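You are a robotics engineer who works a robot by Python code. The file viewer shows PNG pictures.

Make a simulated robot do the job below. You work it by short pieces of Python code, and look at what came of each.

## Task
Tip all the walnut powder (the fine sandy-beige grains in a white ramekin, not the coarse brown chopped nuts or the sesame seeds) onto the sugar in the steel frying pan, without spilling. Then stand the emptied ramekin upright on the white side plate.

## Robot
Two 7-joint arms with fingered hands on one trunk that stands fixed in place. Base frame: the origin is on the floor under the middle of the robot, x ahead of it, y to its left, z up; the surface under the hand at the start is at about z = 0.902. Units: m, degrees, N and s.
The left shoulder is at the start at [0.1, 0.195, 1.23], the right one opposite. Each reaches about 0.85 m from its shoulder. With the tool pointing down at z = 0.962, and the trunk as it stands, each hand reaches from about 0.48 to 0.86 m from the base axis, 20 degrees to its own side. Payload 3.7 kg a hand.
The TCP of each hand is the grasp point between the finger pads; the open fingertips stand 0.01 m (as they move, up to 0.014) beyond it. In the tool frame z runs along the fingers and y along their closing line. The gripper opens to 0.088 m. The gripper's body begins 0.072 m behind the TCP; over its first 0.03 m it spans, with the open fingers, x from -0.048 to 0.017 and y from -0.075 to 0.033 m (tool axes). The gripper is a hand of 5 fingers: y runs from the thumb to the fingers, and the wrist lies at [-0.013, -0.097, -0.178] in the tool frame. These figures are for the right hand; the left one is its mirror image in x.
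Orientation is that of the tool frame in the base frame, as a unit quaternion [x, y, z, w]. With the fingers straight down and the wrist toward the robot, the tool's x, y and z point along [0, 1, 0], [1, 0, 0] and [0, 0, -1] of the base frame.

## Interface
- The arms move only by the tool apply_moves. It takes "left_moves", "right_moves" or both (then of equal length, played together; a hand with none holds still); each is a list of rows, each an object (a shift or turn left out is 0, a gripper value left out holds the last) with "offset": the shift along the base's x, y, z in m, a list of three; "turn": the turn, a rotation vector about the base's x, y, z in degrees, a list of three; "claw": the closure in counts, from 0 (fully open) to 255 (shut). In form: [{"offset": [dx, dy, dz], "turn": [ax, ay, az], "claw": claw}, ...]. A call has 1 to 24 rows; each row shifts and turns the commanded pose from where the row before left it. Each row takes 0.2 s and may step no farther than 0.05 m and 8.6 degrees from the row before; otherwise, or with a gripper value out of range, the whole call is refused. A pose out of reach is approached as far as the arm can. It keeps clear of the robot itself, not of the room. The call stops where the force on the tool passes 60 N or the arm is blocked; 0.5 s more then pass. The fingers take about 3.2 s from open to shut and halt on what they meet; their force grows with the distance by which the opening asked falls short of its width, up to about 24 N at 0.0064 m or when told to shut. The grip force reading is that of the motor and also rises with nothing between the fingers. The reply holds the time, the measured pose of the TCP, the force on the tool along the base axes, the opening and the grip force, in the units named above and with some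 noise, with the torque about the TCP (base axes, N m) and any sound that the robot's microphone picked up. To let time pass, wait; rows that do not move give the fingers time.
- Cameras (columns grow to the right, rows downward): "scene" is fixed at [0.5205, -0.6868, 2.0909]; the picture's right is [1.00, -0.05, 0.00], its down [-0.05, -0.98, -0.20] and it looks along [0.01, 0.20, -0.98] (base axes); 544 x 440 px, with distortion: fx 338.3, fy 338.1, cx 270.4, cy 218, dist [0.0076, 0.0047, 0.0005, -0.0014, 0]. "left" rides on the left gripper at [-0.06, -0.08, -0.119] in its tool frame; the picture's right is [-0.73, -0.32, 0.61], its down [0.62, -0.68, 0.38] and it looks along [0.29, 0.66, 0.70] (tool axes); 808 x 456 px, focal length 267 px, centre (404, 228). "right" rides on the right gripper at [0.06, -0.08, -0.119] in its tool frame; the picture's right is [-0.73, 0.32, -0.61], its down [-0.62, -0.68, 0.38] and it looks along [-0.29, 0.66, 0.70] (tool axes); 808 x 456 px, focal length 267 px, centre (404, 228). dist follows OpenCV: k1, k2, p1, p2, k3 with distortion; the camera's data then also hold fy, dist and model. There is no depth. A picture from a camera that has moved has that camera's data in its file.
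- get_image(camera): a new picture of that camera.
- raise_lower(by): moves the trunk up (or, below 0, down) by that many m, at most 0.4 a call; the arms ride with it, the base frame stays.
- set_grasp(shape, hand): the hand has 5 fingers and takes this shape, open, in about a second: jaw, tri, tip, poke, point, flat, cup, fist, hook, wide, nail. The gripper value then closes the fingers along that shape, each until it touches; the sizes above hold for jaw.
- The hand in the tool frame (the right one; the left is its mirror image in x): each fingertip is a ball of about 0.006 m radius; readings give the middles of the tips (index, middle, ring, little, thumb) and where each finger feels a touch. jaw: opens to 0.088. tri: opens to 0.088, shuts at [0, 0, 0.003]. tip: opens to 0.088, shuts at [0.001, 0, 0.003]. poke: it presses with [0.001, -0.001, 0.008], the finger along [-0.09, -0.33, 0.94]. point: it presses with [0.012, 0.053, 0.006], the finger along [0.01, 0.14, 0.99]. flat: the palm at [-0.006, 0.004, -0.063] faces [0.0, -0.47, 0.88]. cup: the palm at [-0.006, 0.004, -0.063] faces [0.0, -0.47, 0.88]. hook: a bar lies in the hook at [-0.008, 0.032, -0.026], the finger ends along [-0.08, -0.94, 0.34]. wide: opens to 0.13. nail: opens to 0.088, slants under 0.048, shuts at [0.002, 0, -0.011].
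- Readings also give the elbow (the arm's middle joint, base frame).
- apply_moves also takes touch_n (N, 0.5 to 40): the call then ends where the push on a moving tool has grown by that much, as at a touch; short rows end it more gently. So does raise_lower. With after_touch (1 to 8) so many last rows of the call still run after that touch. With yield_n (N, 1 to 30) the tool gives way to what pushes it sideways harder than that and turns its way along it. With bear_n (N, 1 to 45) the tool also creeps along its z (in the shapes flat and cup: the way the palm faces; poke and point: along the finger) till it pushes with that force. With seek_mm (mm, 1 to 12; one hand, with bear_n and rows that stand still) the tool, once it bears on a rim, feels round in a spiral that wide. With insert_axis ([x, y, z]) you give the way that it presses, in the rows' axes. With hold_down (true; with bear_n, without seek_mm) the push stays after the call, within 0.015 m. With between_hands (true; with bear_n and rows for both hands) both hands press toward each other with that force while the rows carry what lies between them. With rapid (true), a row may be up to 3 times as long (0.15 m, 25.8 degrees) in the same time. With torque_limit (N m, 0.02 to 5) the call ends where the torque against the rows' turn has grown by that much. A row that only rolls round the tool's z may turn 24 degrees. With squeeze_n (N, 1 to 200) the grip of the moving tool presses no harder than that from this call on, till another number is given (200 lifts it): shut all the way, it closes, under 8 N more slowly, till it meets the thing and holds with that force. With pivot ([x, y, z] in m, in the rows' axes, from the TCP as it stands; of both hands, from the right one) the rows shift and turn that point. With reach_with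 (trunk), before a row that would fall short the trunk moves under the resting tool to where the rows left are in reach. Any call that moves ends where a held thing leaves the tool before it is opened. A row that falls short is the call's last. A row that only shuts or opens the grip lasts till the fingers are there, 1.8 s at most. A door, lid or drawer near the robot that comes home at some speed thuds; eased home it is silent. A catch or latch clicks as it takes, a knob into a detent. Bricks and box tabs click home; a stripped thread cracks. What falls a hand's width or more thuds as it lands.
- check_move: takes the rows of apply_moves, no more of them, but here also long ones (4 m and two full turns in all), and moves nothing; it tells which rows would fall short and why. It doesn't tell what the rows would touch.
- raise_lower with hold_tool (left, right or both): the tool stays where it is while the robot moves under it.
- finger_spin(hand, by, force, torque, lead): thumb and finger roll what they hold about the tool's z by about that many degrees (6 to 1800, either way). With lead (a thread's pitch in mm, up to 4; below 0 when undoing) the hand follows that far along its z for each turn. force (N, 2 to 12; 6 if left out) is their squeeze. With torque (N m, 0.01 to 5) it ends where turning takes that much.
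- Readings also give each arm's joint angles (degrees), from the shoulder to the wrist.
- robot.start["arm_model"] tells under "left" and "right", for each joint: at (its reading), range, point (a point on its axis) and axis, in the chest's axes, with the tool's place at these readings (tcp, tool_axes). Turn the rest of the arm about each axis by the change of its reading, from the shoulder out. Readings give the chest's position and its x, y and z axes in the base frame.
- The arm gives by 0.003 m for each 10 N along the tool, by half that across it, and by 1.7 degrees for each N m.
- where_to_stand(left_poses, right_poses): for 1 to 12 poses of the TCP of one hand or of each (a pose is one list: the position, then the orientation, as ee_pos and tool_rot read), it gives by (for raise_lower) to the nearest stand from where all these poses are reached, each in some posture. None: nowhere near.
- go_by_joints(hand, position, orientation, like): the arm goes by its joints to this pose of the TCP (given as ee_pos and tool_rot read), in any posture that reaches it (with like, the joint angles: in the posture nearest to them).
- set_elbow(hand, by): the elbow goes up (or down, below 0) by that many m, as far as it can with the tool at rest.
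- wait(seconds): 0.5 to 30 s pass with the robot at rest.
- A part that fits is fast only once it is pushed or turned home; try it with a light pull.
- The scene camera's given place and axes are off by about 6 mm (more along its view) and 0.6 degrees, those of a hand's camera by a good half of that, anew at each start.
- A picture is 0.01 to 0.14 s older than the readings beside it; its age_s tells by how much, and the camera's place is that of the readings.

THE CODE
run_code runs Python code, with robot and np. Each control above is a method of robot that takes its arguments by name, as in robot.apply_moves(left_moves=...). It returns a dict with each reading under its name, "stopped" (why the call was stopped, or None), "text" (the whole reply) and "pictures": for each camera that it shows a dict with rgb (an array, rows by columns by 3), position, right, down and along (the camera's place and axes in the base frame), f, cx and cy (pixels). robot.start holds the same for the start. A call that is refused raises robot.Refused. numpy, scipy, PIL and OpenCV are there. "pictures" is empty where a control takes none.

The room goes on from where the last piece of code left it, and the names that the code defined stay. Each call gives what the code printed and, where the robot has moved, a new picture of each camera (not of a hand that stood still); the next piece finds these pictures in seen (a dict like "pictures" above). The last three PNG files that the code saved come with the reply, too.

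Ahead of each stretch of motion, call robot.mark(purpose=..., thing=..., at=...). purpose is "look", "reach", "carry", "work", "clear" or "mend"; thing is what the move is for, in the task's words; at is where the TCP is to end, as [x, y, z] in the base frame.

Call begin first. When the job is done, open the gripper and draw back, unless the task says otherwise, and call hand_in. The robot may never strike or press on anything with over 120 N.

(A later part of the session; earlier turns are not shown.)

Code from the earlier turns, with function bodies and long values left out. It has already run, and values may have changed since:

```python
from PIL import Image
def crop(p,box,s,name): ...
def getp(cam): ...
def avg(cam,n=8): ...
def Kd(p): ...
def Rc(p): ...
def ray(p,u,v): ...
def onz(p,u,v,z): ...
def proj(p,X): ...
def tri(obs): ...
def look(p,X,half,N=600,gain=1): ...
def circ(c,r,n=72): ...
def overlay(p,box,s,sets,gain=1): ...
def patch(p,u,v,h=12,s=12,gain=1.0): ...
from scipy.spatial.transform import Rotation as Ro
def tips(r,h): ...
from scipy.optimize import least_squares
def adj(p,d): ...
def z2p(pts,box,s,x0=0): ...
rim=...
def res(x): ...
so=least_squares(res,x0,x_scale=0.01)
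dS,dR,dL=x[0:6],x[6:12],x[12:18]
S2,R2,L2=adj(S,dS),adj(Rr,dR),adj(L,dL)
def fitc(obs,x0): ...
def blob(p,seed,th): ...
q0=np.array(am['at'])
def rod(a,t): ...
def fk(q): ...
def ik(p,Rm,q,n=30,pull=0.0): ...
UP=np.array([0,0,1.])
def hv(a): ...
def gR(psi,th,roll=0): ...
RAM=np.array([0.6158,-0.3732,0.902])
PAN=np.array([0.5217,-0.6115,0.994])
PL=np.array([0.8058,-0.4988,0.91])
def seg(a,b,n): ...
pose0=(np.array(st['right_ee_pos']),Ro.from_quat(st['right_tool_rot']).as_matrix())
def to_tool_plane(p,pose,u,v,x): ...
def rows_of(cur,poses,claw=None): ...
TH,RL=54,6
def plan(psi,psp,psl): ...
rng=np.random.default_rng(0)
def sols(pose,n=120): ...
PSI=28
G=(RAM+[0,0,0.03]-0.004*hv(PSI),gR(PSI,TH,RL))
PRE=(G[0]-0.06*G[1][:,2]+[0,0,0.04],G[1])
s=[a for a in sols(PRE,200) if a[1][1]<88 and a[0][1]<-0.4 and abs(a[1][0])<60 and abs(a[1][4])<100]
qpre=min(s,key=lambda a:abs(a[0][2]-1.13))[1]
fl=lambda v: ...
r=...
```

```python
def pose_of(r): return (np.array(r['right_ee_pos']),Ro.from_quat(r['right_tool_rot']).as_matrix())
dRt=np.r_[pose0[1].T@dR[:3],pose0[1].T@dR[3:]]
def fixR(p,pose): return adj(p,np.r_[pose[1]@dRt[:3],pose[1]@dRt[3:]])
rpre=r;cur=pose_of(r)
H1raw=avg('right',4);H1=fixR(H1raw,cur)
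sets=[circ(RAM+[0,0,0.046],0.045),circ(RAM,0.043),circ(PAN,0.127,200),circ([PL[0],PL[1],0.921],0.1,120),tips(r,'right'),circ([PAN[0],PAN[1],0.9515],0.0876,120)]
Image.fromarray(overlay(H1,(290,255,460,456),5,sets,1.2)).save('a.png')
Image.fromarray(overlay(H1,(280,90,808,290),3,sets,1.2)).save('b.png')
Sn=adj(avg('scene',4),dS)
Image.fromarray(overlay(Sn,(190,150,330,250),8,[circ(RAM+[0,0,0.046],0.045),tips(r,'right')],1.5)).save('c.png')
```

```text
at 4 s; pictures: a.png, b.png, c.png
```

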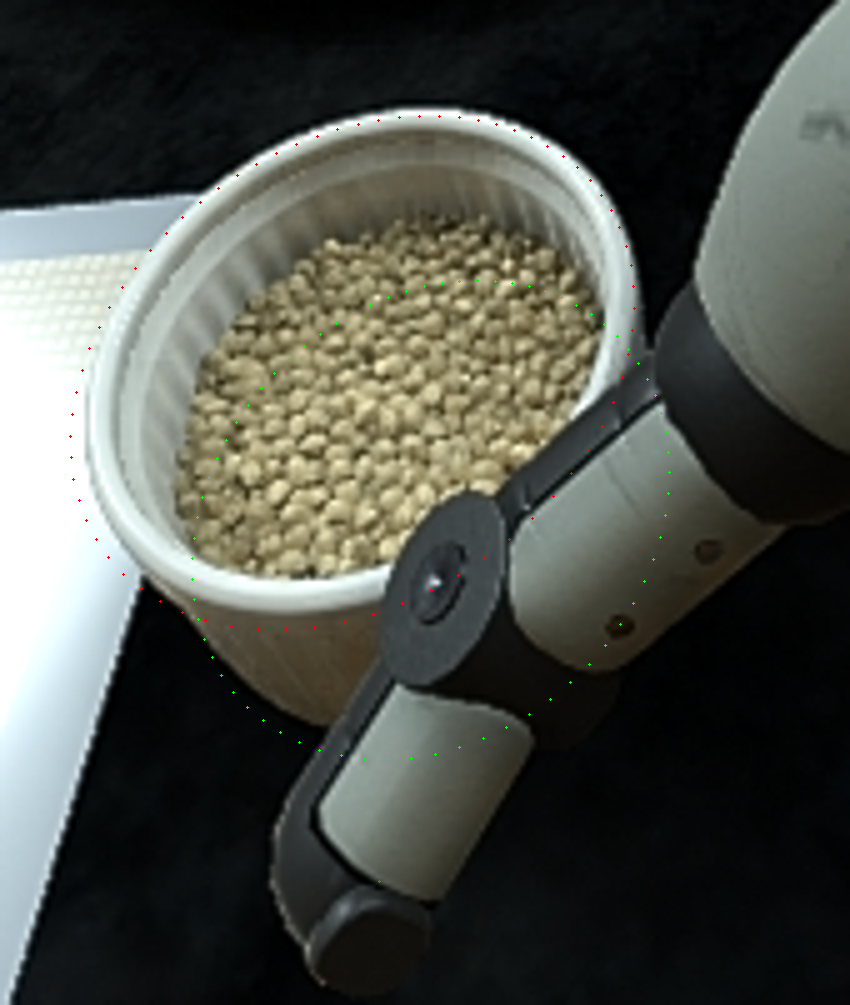

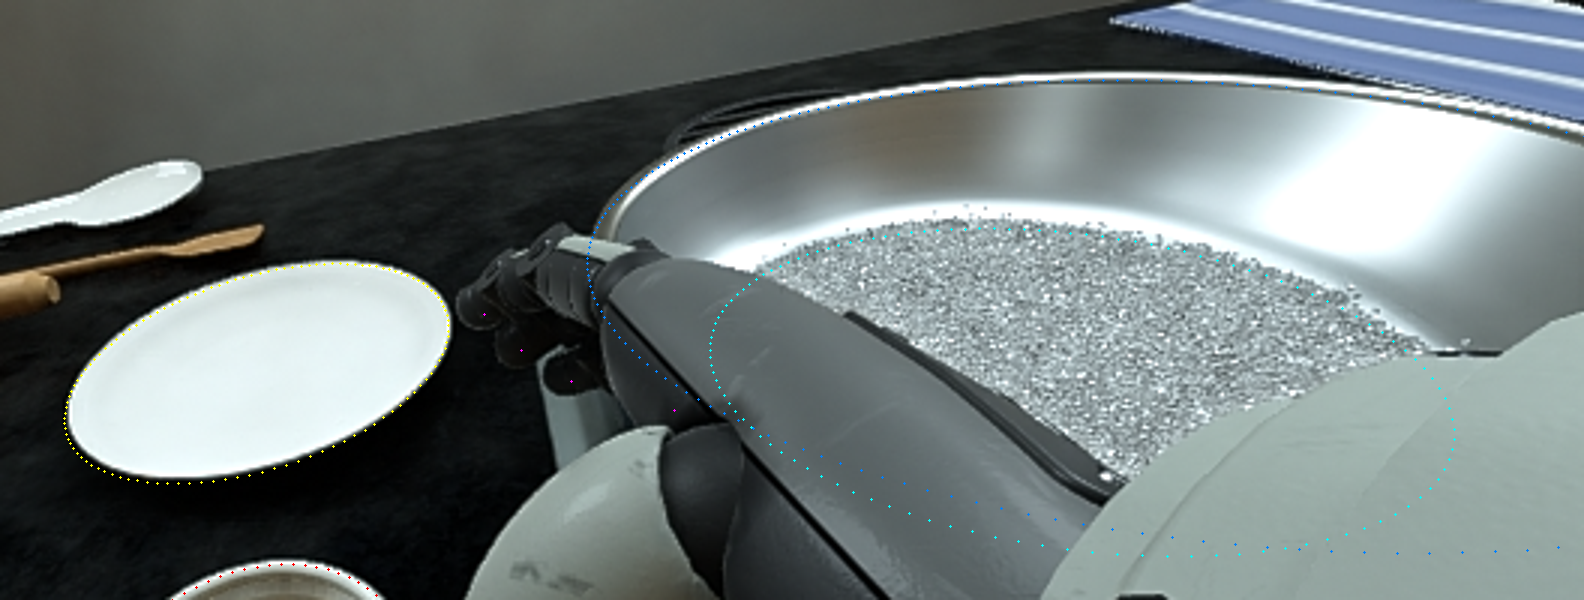

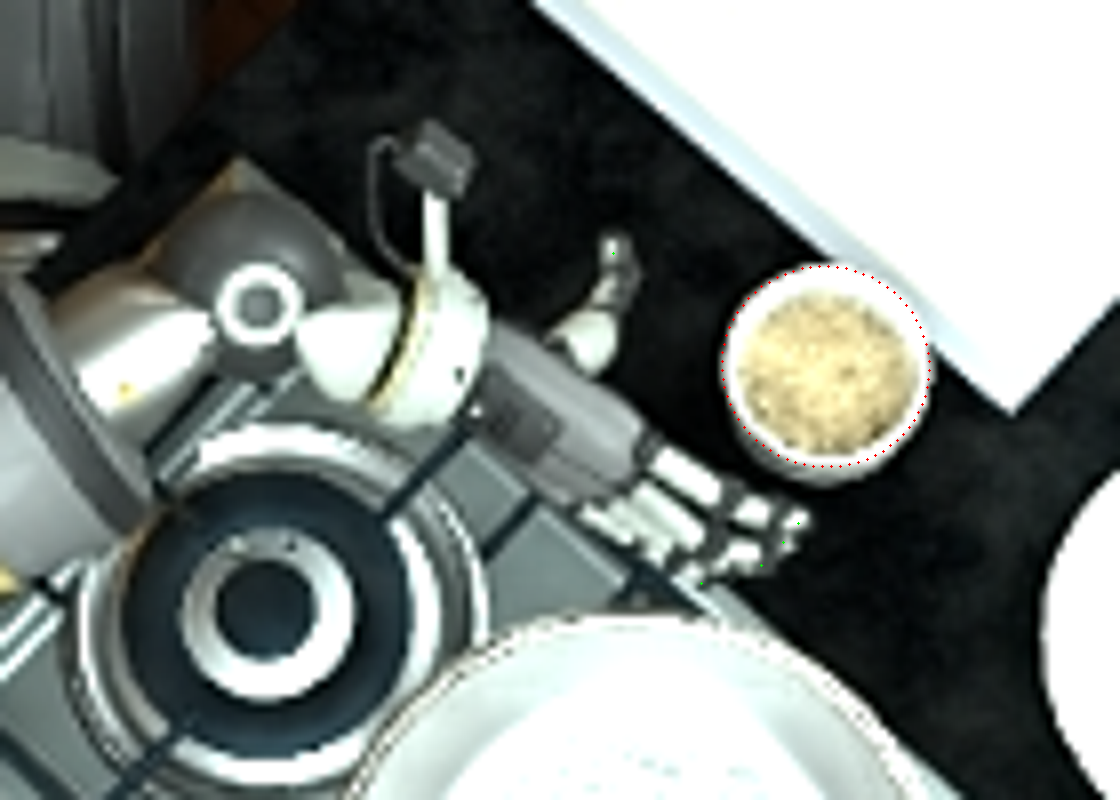

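```python
rimH=z2p([(85,430),(105,320),(200,205),(300,137),(420,107),(530,130),(600,185),(635,260),(643,320),(110,520),(180,590),(280,613),(370,603)],(290,255),5)
def res2(x):
    r=list(res(x))
    d=x[6:12];M=cur[1]@pose0[1].T
    C=adj(H1raw,np.r_[M@d[:3],M@d[3:]]);c=x[26:29]
    r+=[(np.linalg.norm(onz(C,u,v,c[2])-c)-x[29])/0.0004 for u,v in rimH]
    return np.array(r)
so2=least_squares(res2,so.x,x_scale=0.01);np.set_printoptions(precision=4);print(so2.x[26:],so2.cost,so2.x[:18].reshape(3,6))
print(fitc([(H1,rimH),(S2,rim['S'])],[0.616,-0.373,0.948,0.045]))
for nm,u,v,xx in [('tip',362,432,0),('IP',384,373,0),('MCP',440,335,0)]:
    print(nm,to_tool_plane(H1,cur,u,v,xx))
# side view of the wide hand in the tool frame
for nm,u,v,xx in [('ttip',615,245,0),('tIP',625,280,0),('tMCP',600,315,0),('tbase',575,360,0),('itip',800,520,.005),('iDIP',777,515,.006),('iPIP',730,500,.008),('iMCP',645,447,.011)]:
    print(nm,to_tool_plane(Sn,cur,*z2p([(u,v)],(190,150),8)[0],xx))
for u,v in [(190,625),(230,675),(280,710),(325,725)]:
    print(np.linalg.norm(onz(H1,*z2p([(u,v)],(290,255),5)[0],0.905)[:2]-so2.x[26:28]))
```

```text
[ 0.6159 -0.3744  0.9477  0.0451] 26.514319528941108 [[ 0.0003  0.0057 -0.0061 -0.0053 -0.0031  0.0053]
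 [-0.0016  0.0038  0.0013 -0.0007 -0.0025 -0.0027]
 [-0.0032  0.0012  0.0021 -0.0041  0.0011  0.0025]]
(array([ 0.6158, -0.3746,  0.9487,  0.0451]), np.float64(0.002100721307401854))
tip [ 0.     -0.0717 -0.0108]
IP [ 0.     -0.0505 -0.0115]
MCP [ 0.     -0.0368 -0.041 ]
ttip [ 0.     -0.0746 -0.0092]
tIP [ 0.     -0.0575 -0.0153]
tMCP [ 0.     -0.0444 -0.0382]
tbase [ 0.     -0.0274 -0.0632]
itip [ 0.005   0.069  -0.0093]
iDIP [ 0.006   0.0643 -0.0198]
iPIP [ 0.008   0.053  -0.0394]
iMCP [ 0.011   0.0222 -0.0662]
0.04491915901692538
0.04311379074723436
0.0421443343176464
0.04153506329650145
at 4 s; pictures: none, as the robot has not moved
```

```python
RAM=np.array([0.6159,-0.3745,0.902]);HR=0.047
dS=so2.x[0:6];dR=so2.x[6:12];dL=so2.x[12:18];dRt=np.r_[pose0[1].T@dR[:3],pose0[1].T@dR[3:]]
H1=fixR(H1raw,cur);Sraw=avg('scene',10);Sn=adj(Sraw,dS)
def line(*P,n=8): return np.vstack([np.linspace(P[i],P[i+1],n) for i in range(len(P)-1)])
W={'t':np.array([[0,-.071,-.0126],[0,-.054,-.015],[0,-.040,-.040]]),'i':np.array([[.005,.070,-.0115],[.006,.064,-.022],[.008,.053,-.040],[.011,.022,-.064]])}
J={'t':np.array([[0,-.0505,.0015],[0,-.043,-.014],[0,-.034,-.039]]),'i':np.array([[.005,.049,.0023],[.006,.047,-.010],[.008,.043,-.028],[.011,.022,-.064]])}
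for k,dx in [('m',[-.0137,.001,.0006]),('r',[-.028,.0015,-.0025])]:
    W[k]=W['i']+dx;J[k]=J['i']+dx
W['l']=np.array([[-.039,.065,-.0324],[-.040,.056,-.040]]);J['l']=np.array([[-.036,.0487,-.0164],[-.037,.044,-.028]])
tw=lambda X,pose:pose[0]+np.atleast_2d(X)@pose[1].T
Image.fromarray(overlay(Sn,(240,168,305,230),14,[tw(line(*W[k],n=2),cur) for k in W],1.3)).save('a.png')
def cyl(X):
    rr=np.linalg.norm(X[:,:2],axis=1);zc=np.clip(X[:,2],0,HR-0.002);Rw=0.0435+0.0015*zc/HR-0.002
    C=np.c_[X[:,:2]/rr[:,None]*np.minimum(rr,Rw)[:,None],zc];D=X-C;n=np.linalg.norm(D,axis=1)+1e-9
    return n-0.002,C+0.002*D/n[:,None],-D/n[:,None]
def contacts(th,roll,hc,yc,zt):
    pose=(np.array([-hc,yc,zt]),gR(0,th,roll));out={}
    for k in W:
        for s in np.arange(1,-1,-0.01):
            P_=J[k]+(W[k]-J[k])*s if s>=0 else J[k]+(W[k]-J[k])*s*[0,1,0.3]
            X=tw(line(*P_,n=12),pose);rad=np.interp(np.arange(len(X)),[0,11,23],[.006,.008,.009] if k=='t' else [.006,.006,.0065])
            d,C,N=cyl(X);d=d-rad;j=d.argmin()
            if s==1:g0=d[j]
            if d[j]<0: out[k]=(round(s,2),j,C[j],N[j],round(X[0,2]-.006,4),round(g0,4));break
    return out
for a in [(54,6,.004,.005,.03),(54,6,-.002,.005,.029),(54,10,.002,.005,.027),(45,6,.002,.005,.027),(60,8,.002,.005,.03)]:
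    print(a)
    for k,v in contacts(*a).items():print('  ',k,*v)
```

```text
(54, 6, 0.004, 0.005, 0.03)
   t 0.22 16 [-0.0193  0.0404  0.0393] [ 0.4303 -0.9027 -0.    ] 0.0192 0.0056
   i 0.46 8 [-0.0095 -0.0438  0.0457] [ 0.1989  0.9202 -0.337 ] 0.0365 0.011
   m 0.31 19 [-0.0243 -0.0378  0.0444] [ 0.54    0.8416 -0.    ] 0.0237 0.0111
   r -0.02 0 [-0.0155 -0.0412  0.0168] [ 0.3526  0.9358 -0.    ] 0.0108 0.0162
   l -0.68 0 [-0.0315 -0.0305  0.0126] [ 0.7185  0.6956 -0.    ] 0.0066 0.0287
(54, 6, -0.002, 0.005, 0.029)
   t 0.61 21 [-0.0221  0.0391  0.0451] [ 0.4907 -0.8708 -0.0308] 0.0206 0.0024
   i 0.52 12 [-0.0068 -0.0441  0.0461] [ 0.1302  0.8389 -0.5284] 0.0361 0.009
   m 0.52 20 [-0.0218 -0.0392  0.0453] [ 0.4819  0.8658 -0.135 ] 0.0249 0.0073
   r 0.07 5 [-0.0147 -0.0416  0.0201] [ 0.3334  0.9428 -0.    ] 0.0106 0.0111
   l -0.4 0 [-0.0272 -0.0345  0.0129] [ 0.6197  0.7848 -0.    ] 0.0069 0.0243
(54, 10, 0.002, 0.005, 0.027)
   t 0.24 16 [-0.0176  0.041   0.0332] [ 0.3941 -0.919  -0.    ] 0.0125 0.0055
   i 0.52 8 [-0.0083 -0.0439  0.046 ] [ 0.1602  0.8461 -0.5085] 0.0382 0.0098
   m 0.44 19 [-0.0237 -0.0382  0.0452] [ 0.5239  0.8453 -0.1046] 0.0262 0.0091
   r -0.02 2 [-0.0153 -0.0414  0.0188] [ 0.3461  0.9382 -0.    ] 0.0114 0.0138
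   l -0.63 0 [-0.0299 -0.0322  0.0127] [ 0.681   0.7323 -0.    ] 0.0067 0.0272
(45, 6, 0.002, 0.005, 0.027)
   t 0.51 20 [-0.021   0.0397  0.0451] [ 0.4669 -0.8813 -0.0733] 0.0186 0.0033
   i 0.53 12 [-0.0084 -0.0439  0.0459] [ 0.1663  0.8745 -0.4556] 0.0343 0.0091
   m 0.46 19 [-0.0221 -0.0391  0.0453] [ 0.486   0.8579 -0.1667] 0.0235 0.0089
   r -0.02 0 [-0.0162 -0.0409  0.0161] [ 0.367   0.9302 -0.    ] 0.0101 0.0133
   l -0.7 0 [-0.0323 -0.0298  0.0148] [ 0.7355  0.6775 -0.    ] 0.0088 0.0269
(60, 8, 0.002, 0.005, 0.03)
   t 0.24 16 [-0.0187  0.0405  0.0357] [ 0.4188 -0.9081 -0.    ] 0.0172 0.0057
   i 0.46 7 [-0.0081 -0.044   0.0458] [ 0.1635  0.8927 -0.4199] 0.0385 0.0107
   m 0.36 19 [-0.0237 -0.0381  0.0439] [ 0.5275  0.8495 -0.    ] 0.0256 0.0095
   r 0.01 1 [-0.013  -0.0421  0.0181] [ 0.2948  0.9556 -0.    ] 0.0115 0.0152
   l -0.52 0 [-0.0282 -0.0336  0.0116] [ 0.6426  0.7662 -0.    ] 0.0056 0.027
at 4 s; pictures: a.png
```

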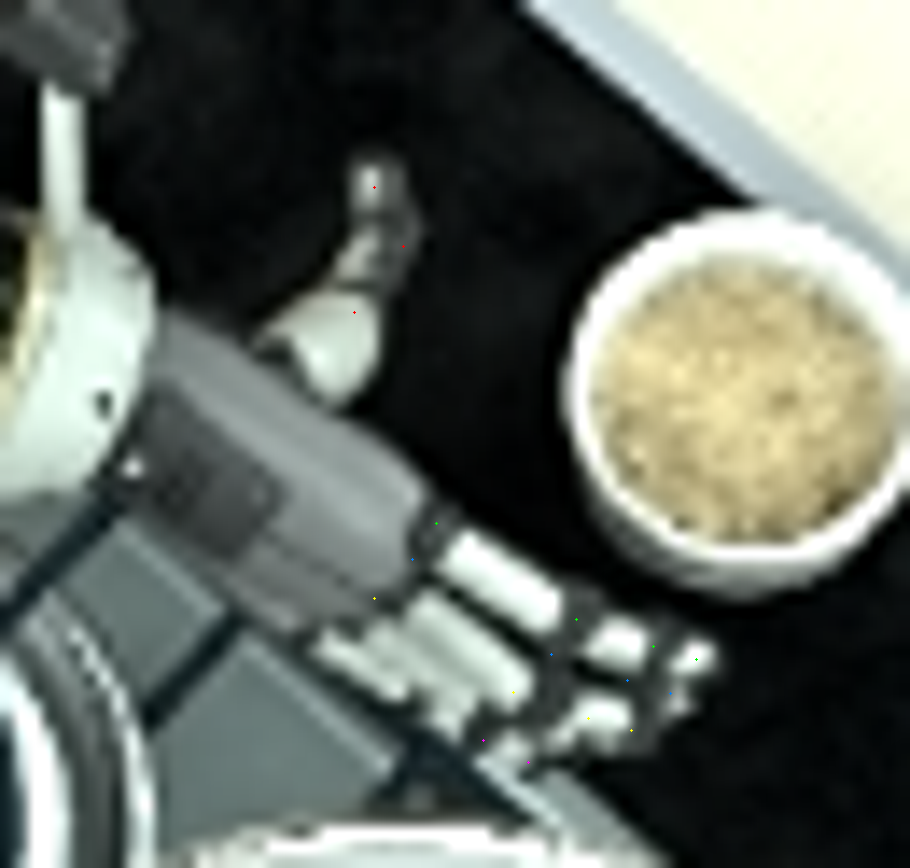

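```python
TH,RL=55,8
h=hv(PSI);lf=hv(PSI+90)
G=(RAM+[0,0,0.029]-0.002*h+0.007*lf,gR(PSI,TH,RL))
def ease(a,b,n):
    rv=Ro.from_matrix(b[1]@a[1].T).as_rotvec();u=np.arange(1,n+1)/n;s=u*u*(3-2*u)
    return [(a[0]+(b[0]-a[0])*k,Ro.from_rotvec(rv*k).as_matrix()@a[1]) for k in s]
def show(r): print('stopped:',r['stopped']);print('\n'.join(l for l in r['text'].split('\n') if not l.startswith('left') and not l.startswith('chest axes')))
path=ease(cur,G,7)
print([round(min(cyl(tw(line(*W[k]),p_)-RAM)[0].min() for k in W)-0.008,4) for p_ in path])
robot.mark(purpose="reach",thing="white ramekin of walnut powder",at=fl(G[0]))
r=robot.apply_moves(right_moves=rows_of(cur,path));show(r);print(G[0],Ro.from_matrix(G[1]).as_quat())
cmd=G
cur=pose_of(r);H2=fixR(avg('right',3),cur)
Image.fromarray(overlay(H2,(300,150,560,456),4,[circ(RAM+[0,0,0.046],0.045),circ(RAM,0.043),tips(r,'right')],1.3)).save('a.png')
Sn=adj(avg('scene',4),dS)
Image.fromarray(overlay(Sn,(245,160,325,230),12,[circ(RAM+[0,0,0.046],0.045),tips(r,'right')],1.3)).save('b.png')
```

```text
[np.float64(0.0609), np.float64(0.0494), np.float64(0.0345), np.float64(0.0204), np.float64(0.0125), np.float64(0.0088), np.float64(0.0065)]
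stopped: None
time_s: 5.3
right_ee_pos: [0.6115, -0.3686, 0.933]
right_tool_rot: [0.852, 0.244, 0.461, -0.051]
right_ft_force: [0.3, -0.8, -0.3]
right_wrist_torque: [-0.01, 0.03, 0.01]
right_opening: 0.1302
right_finger_force: 0.0
right_shape: wide
right_fingertips: [[0.0052, 0.0702, -0.0115], [-0.0084, 0.071, -0.0109], [-0.0232, 0.0719, -0.0139], [-0.0392, 0.0652, -0.0324], [-0.0001, -0.0711, -0.0126]]
right_joint angles: [10.9, 50.2, -13.9, 109.2, -7.1, -47.1, 123.8]
right_elbow: [0.1347, -0.4463, 1.0136]
right joints allow a turn about the tool's z of: [130.0, -320.0]
trunk travel left (down, up): [-0.249, 0.166]
chest position: [0.0808, 0.0003, 1.2337]
[ 0.6108 -0.3693  0.931 ] [ 0.8508  0.2453  0.4619 -0.0514]
at 5 s; pictures: scene, right, a.png, b.png
```

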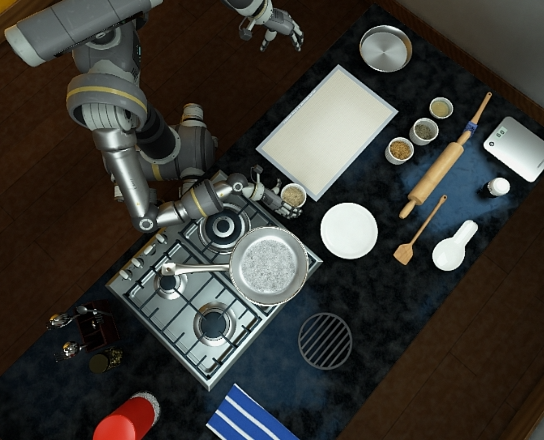

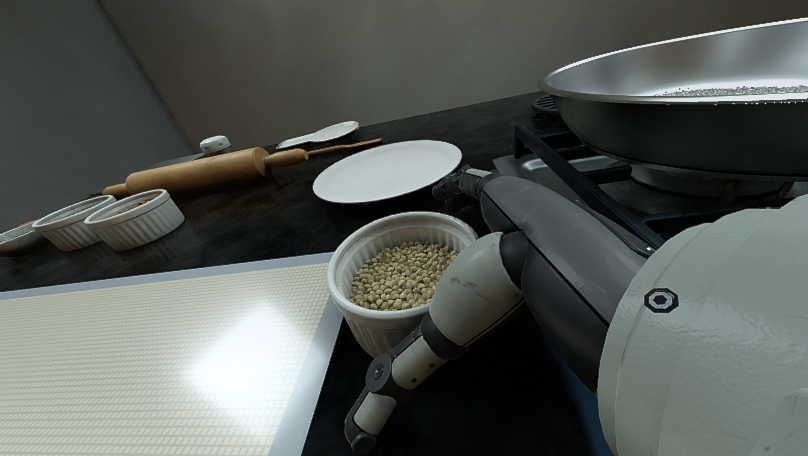

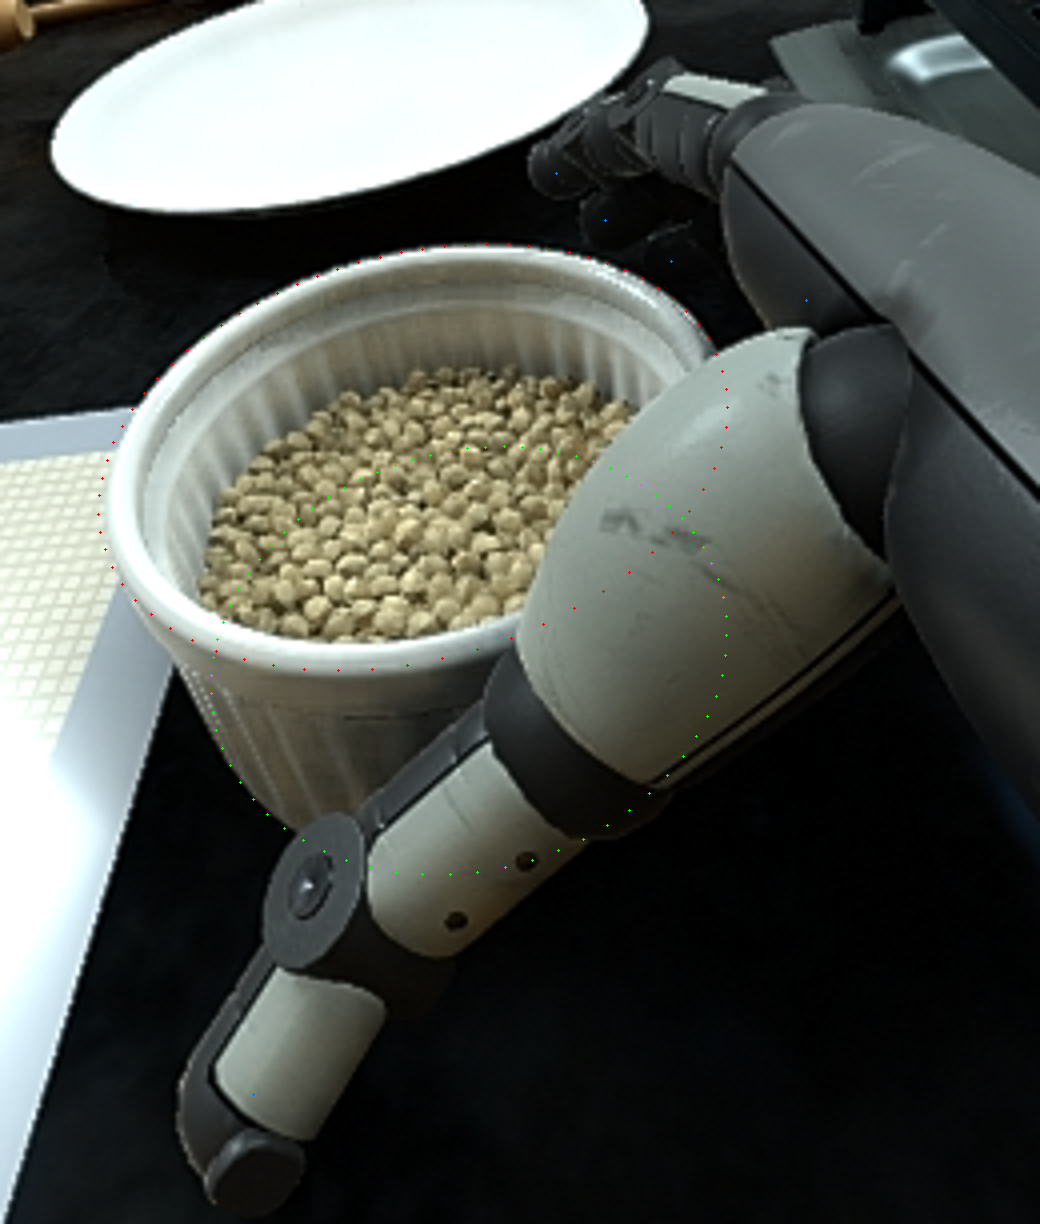

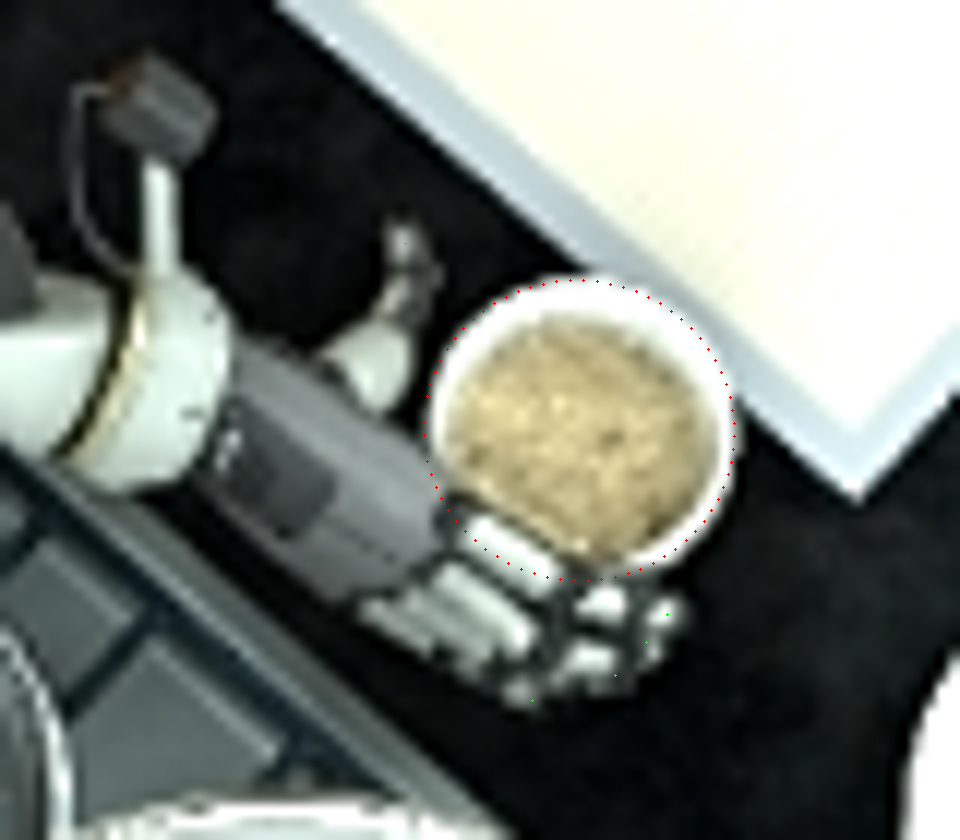

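```python
cp=pose_of(rpre)
cmd=(G[0]+PRE[0]-cp[0],G[1]@cp[1].T@PRE[1]);print(cmd[0],Ro.from_matrix(cmd[1]).as_quat())
o=0.003*h+[0,0,-0.0015]
robot.mark(purpose="reach",thing="white ramekin of walnut powder",at=fl(cmd[0]+o))
r=robot.apply_moves(right_moves=[{'offset':fl(o),'claw':15},{'claw':112},{},{}],squeeze_n=15);show(r)
cmd=(cmd[0]+o,cmd[1])
cur=pose_of(r);H3=fixR(avg('right',3),cur);rg=r
Image.fromarray(overlay(H3,(300,150,560,456),4,[circ(RAM+[0,0,0.046],0.045),circ(RAM,0.043),tips(r,'right')],1.3)).save('a.png')
Sn=adj(avg('scene',4),dS)
Image.fromarray(overlay(Sn,(245,160,325,230),12,[circ(RAM+[0,0,0.046],0.045),tips(r,'right')],1.3)).save('b.png')
```

```text
[ 0.6103 -0.369   0.9329] [ 0.8509  0.2458  0.4614 -0.0519]
stopped: None
time_s: 7.6
right_ee_pos: [0.6127, -0.3681, 0.934]
right_tool_rot: [0.85, 0.245, 0.464, -0.049]
right_ft_force: [1.3, 0.0, -0.1]
right_mean force: [-1.16, 0.97, 1.47]
right_wrist_torque: [-0.1, -0.08, -0.01]
right_opening: 0.0888
right_finger_force: 14.9
right_shape: wide
right_fingertips: [[0.0049, 0.0551, -0.0012], [-0.0101, 0.0513, 0.0028], [-0.024, 0.0483, -0.0005], [-0.0354, 0.0452, -0.0145], [0.0, -0.0489, 0.0017]]
right_touch: [[0.0045, 0.0515, -0.0011], [-0.009, 0.0478, 0.0029], [-0.022, 0.0438, 0.0016], -, [0.0026, -0.0321, -0.0217]]
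right_joint angles: [11.2, 49.8, -13.9, 108.9, -7.5, -47.1, 123.6]
right_elbow: [0.1347, -0.4462, 1.0127]
right joints allow a turn about the tool's z of: [130.0, -320.0]
the right forearm leant on something, up to 16 N
trunk travel left (down, up): [-0.249, 0.166]
chest position: [0.0791, -0.0002, 1.2352]
at 8 s; pictures: scene, right, a.png, b.png
```

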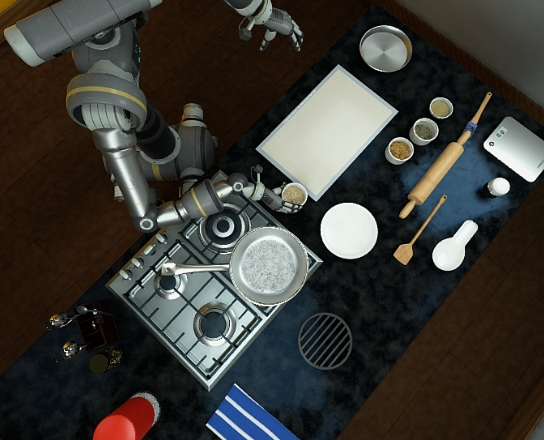

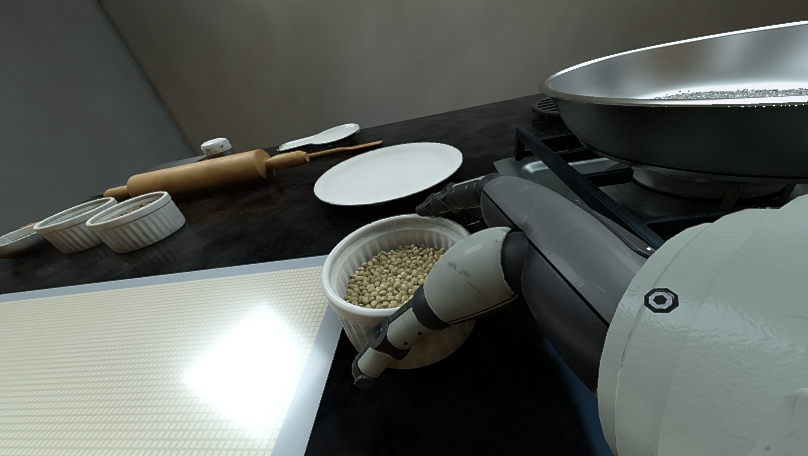

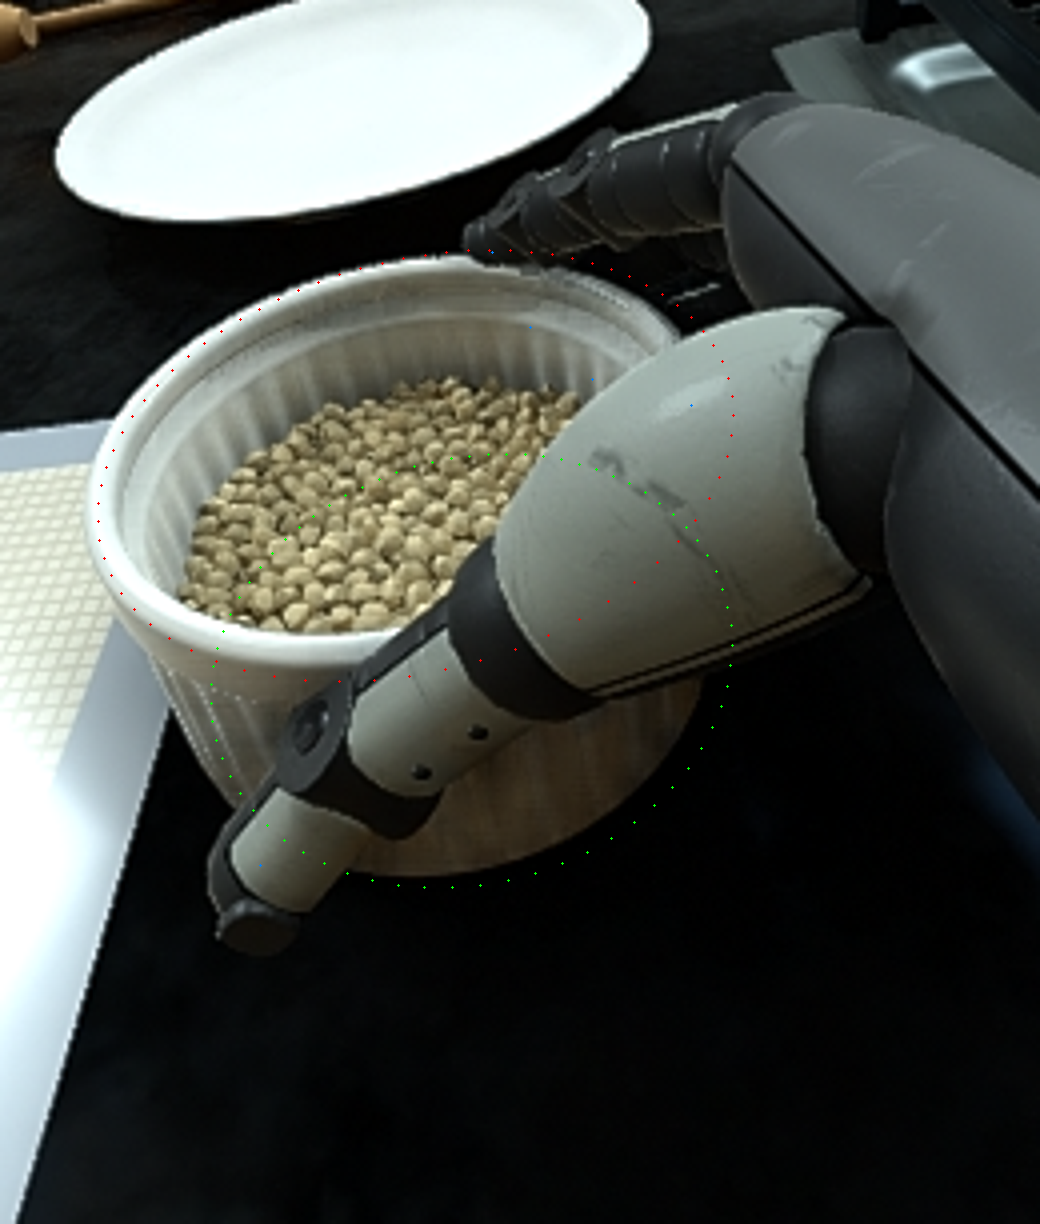

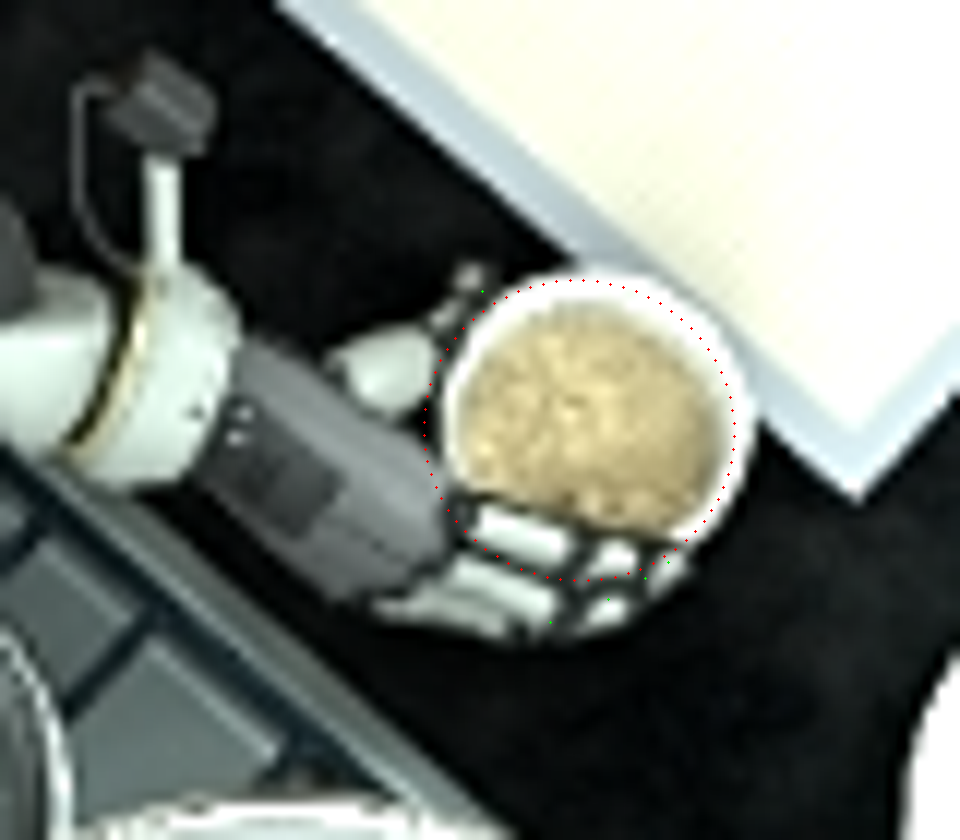

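```python
T1=(cmd[0]+[0,0,0.022],cmd[1])
robot.mark(purpose="carry",thing="white ramekin of walnut powder",at=fl(T1[0]))
r=robot.apply_moves(right_moves=[{'offset':[0,0,0.006]},{'offset':[0,0,0.008]},{'offset':[0,0,0.008]}]);show(r)
cmd=T1
cur=pose_of(r);H4=fixR(avg('right',3),cur)
Image.fromarray(overlay(H4,(300,150,560,456),4,[tips(r,'right')],1.3)).save('a.png')
Sn=adj(avg('scene',4),dS)
Image.fromarray(overlay(Sn,(100,150,330,290),5,[tips(r,'right')],1.3)).save('b.png')
Ln=adj(avg('left',3),dL)
Image.fromarray(overlay(Ln,(690,90,808,260),6,[tips(r,'right')],1.3)).save('c.png')
```

```text
stopped: None
time_s: 8.7
right_ee_pos: [0.6132, -0.3673, 0.9534]
right_tool_rot: [0.851, 0.244, 0.461, -0.053]
right_ft_force: [0.9, -0.6, -2.1]
right_wrist_torque: [-0.01, 0.04, 0.02]
right_opening: 0.0832
right_finger_force: 14.8
right_shape: wide
right_fingertips: [[0.0057, 0.0514, 0.0016], [-0.0098, 0.0469, 0.0029], [-0.0231, 0.0436, 0.0009], [-0.0357, 0.0441, -0.0142], [0.0001, -0.0471, 0.0028]]
right_touch: [[0.0047, 0.0467, -0.0009], [-0.0081, 0.0434, 0.0028], [-0.0219, 0.0396, 0.0], -, [0.0004, -0.0424, -0.0025]]
right_joint angles: [12.2, 51.5, -13.3, 111.5, -4.0, -49.8, 122.1]
right_elbow: [0.1376, -0.4478, 1.0196]
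right joints allow a turn about the tool's z of: [120.0, -330.0]
the right forearm leant on something, up to 17 N
trunk travel left (down, up): [-0.249, 0.166]
chest position: [0.0799, -0.0001, 1.2347]
at 9 s; pictures: scene, right, a.png, b.png, c.png
```

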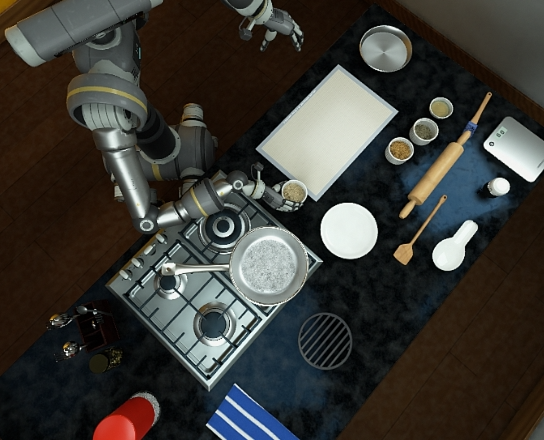

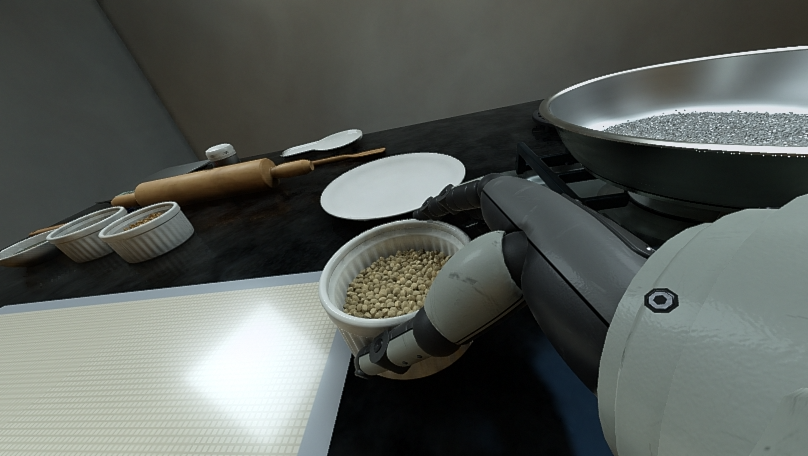

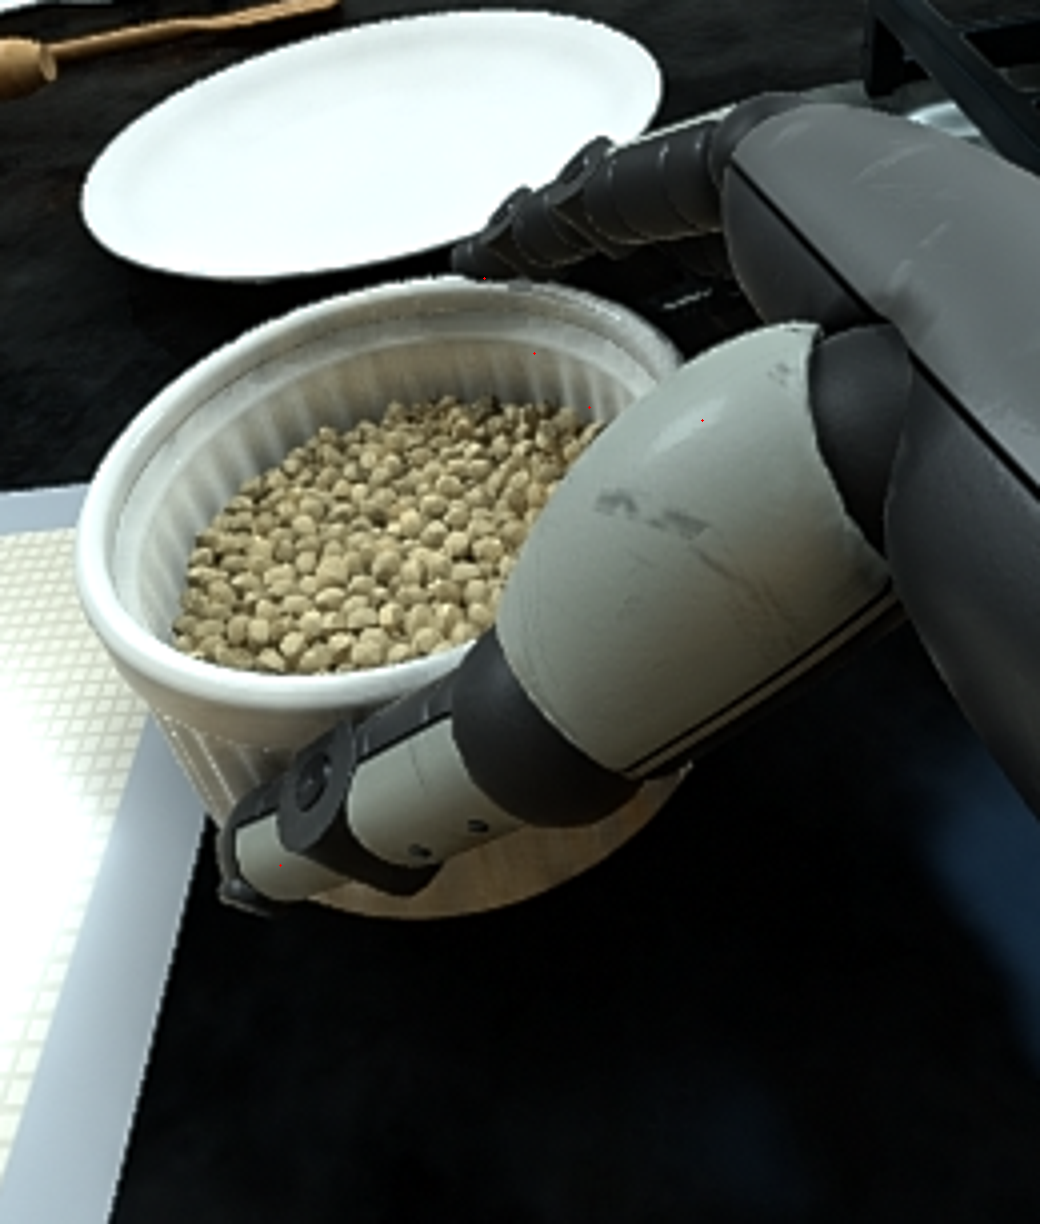

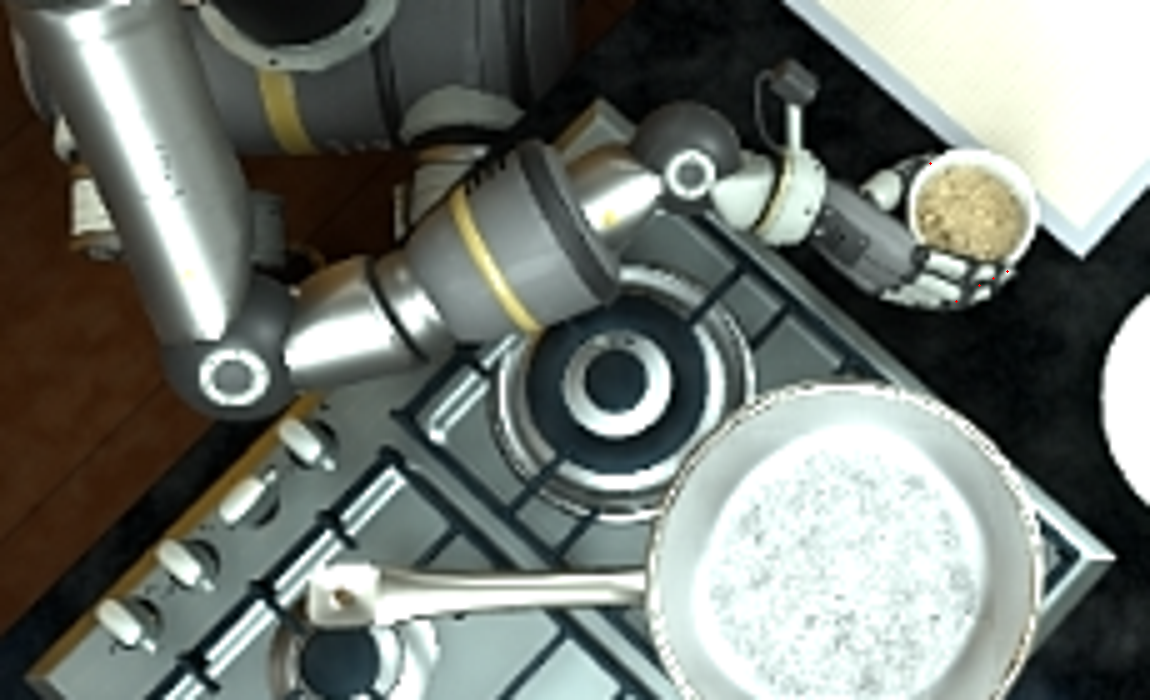

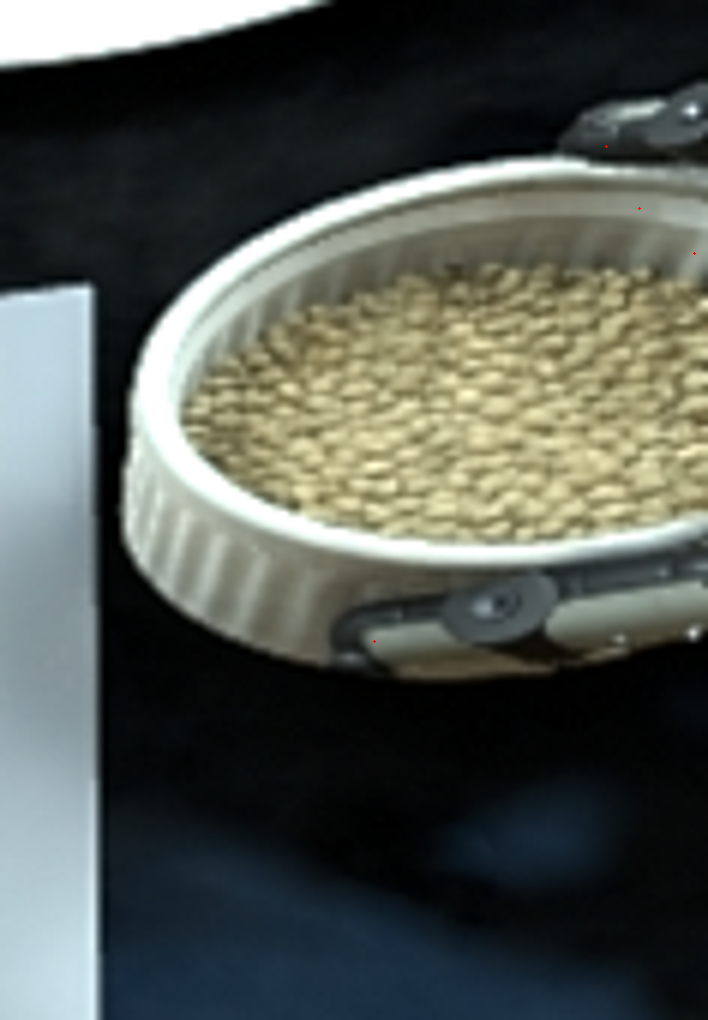

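```python
rlift=r;plift=cur
def toolcam(p,pose):
    q=dict(p);M=pose[1].T@Rc(p);q['position']=pose[1].T@(p['position']-pose[0]);q['right'],q['down'],q['along']=M.T;return q
def fitrim(obs,c0,n0,R=0.0451):
    n0=np.array(n0,float);e1=np.cross(n0,[0,1,0.1]);e1/=np.linalg.norm(e1);e2=np.cross(n0,e1)
    def nn(x): n=n0+x[3]*e1+x[4]*e2;return n/np.linalg.norm(n)
    def f(x):
        n=nn(x);o=[]
        for p,pts,w in obs:
            for u,v in pts:
                d=ray(p,u,v);X=p['position']+d*((x[:3]-p['position'])@n)/(d@n);o.append(w*(np.linalg.norm(X-x[:3])-R))
        return o
    s=least_squares(f,np.r_[c0,0,0],x_scale=[.01,.01,.01,.2,.2]);return s.x[:3],nn(s.x),np.abs(s.fun).max()
pH=z2p([(76,560),(88,490),(140,420),(220,347),(320,298),(440,275),(560,284),(630,315),(680,358),(90,630),(140,678),(220,706),(300,710),(380,698)],(300,150),4)
pL=z2p([(133,395),(160,325),(240,250),(360,192),(500,160),(170,480),(270,535),(400,562),(520,565),(640,548)],(690,90),6)
c,n,e=fitrim([(H4,pH,1),(Ln,pL,0.5)],RAM+[0,0,0.067],UP);print(c,n,e)
c1,n1,e=fitrim([(H4,pH,1)],RAM+[0,0,0.067],UP);print(c1,n1,e)
cT=cur[1].T@(c-cur[0]);nT=cur[1].T@n;print('tool',cT,nT)
for t in [[0.0047, 0.0467, -0.0009], [-0.0081, 0.0434, 0.0028], [-0.0219, 0.0396, 0.0],[0.0004, -0.0424, -0.0025]]:
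    d=tw(t,cur)[0]-c;print(round(d@h,4),round(d@lf,4),round(d@n,4))
print([onz(Sn,161.5,269,z) for z in (1.03,1.05)])
```

```text
[ 0.6196 -0.3682  0.9666] [0.0396 0.006  0.9992] 0.0012650745155656784
[ 0.6219 -0.3687  0.9652] [0.041  0.0228 0.9989] 0.001055051115100479
tool [ 0.0133  0.0056 -0.0029] [ 0.8308  0.1479 -0.5365]
-0.0033 -0.0418 -0.0021
-0.0076 -0.0403 -0.0153
-0.0179 -0.0378 -0.0258
-0.007 0.0461 -0.018
[array([ 0.192 , -0.6137,  1.03  ]), array([ 0.1982, -0.6149,  1.05  ])]
at 9 s; pictures: none, as the robot has not moved
```

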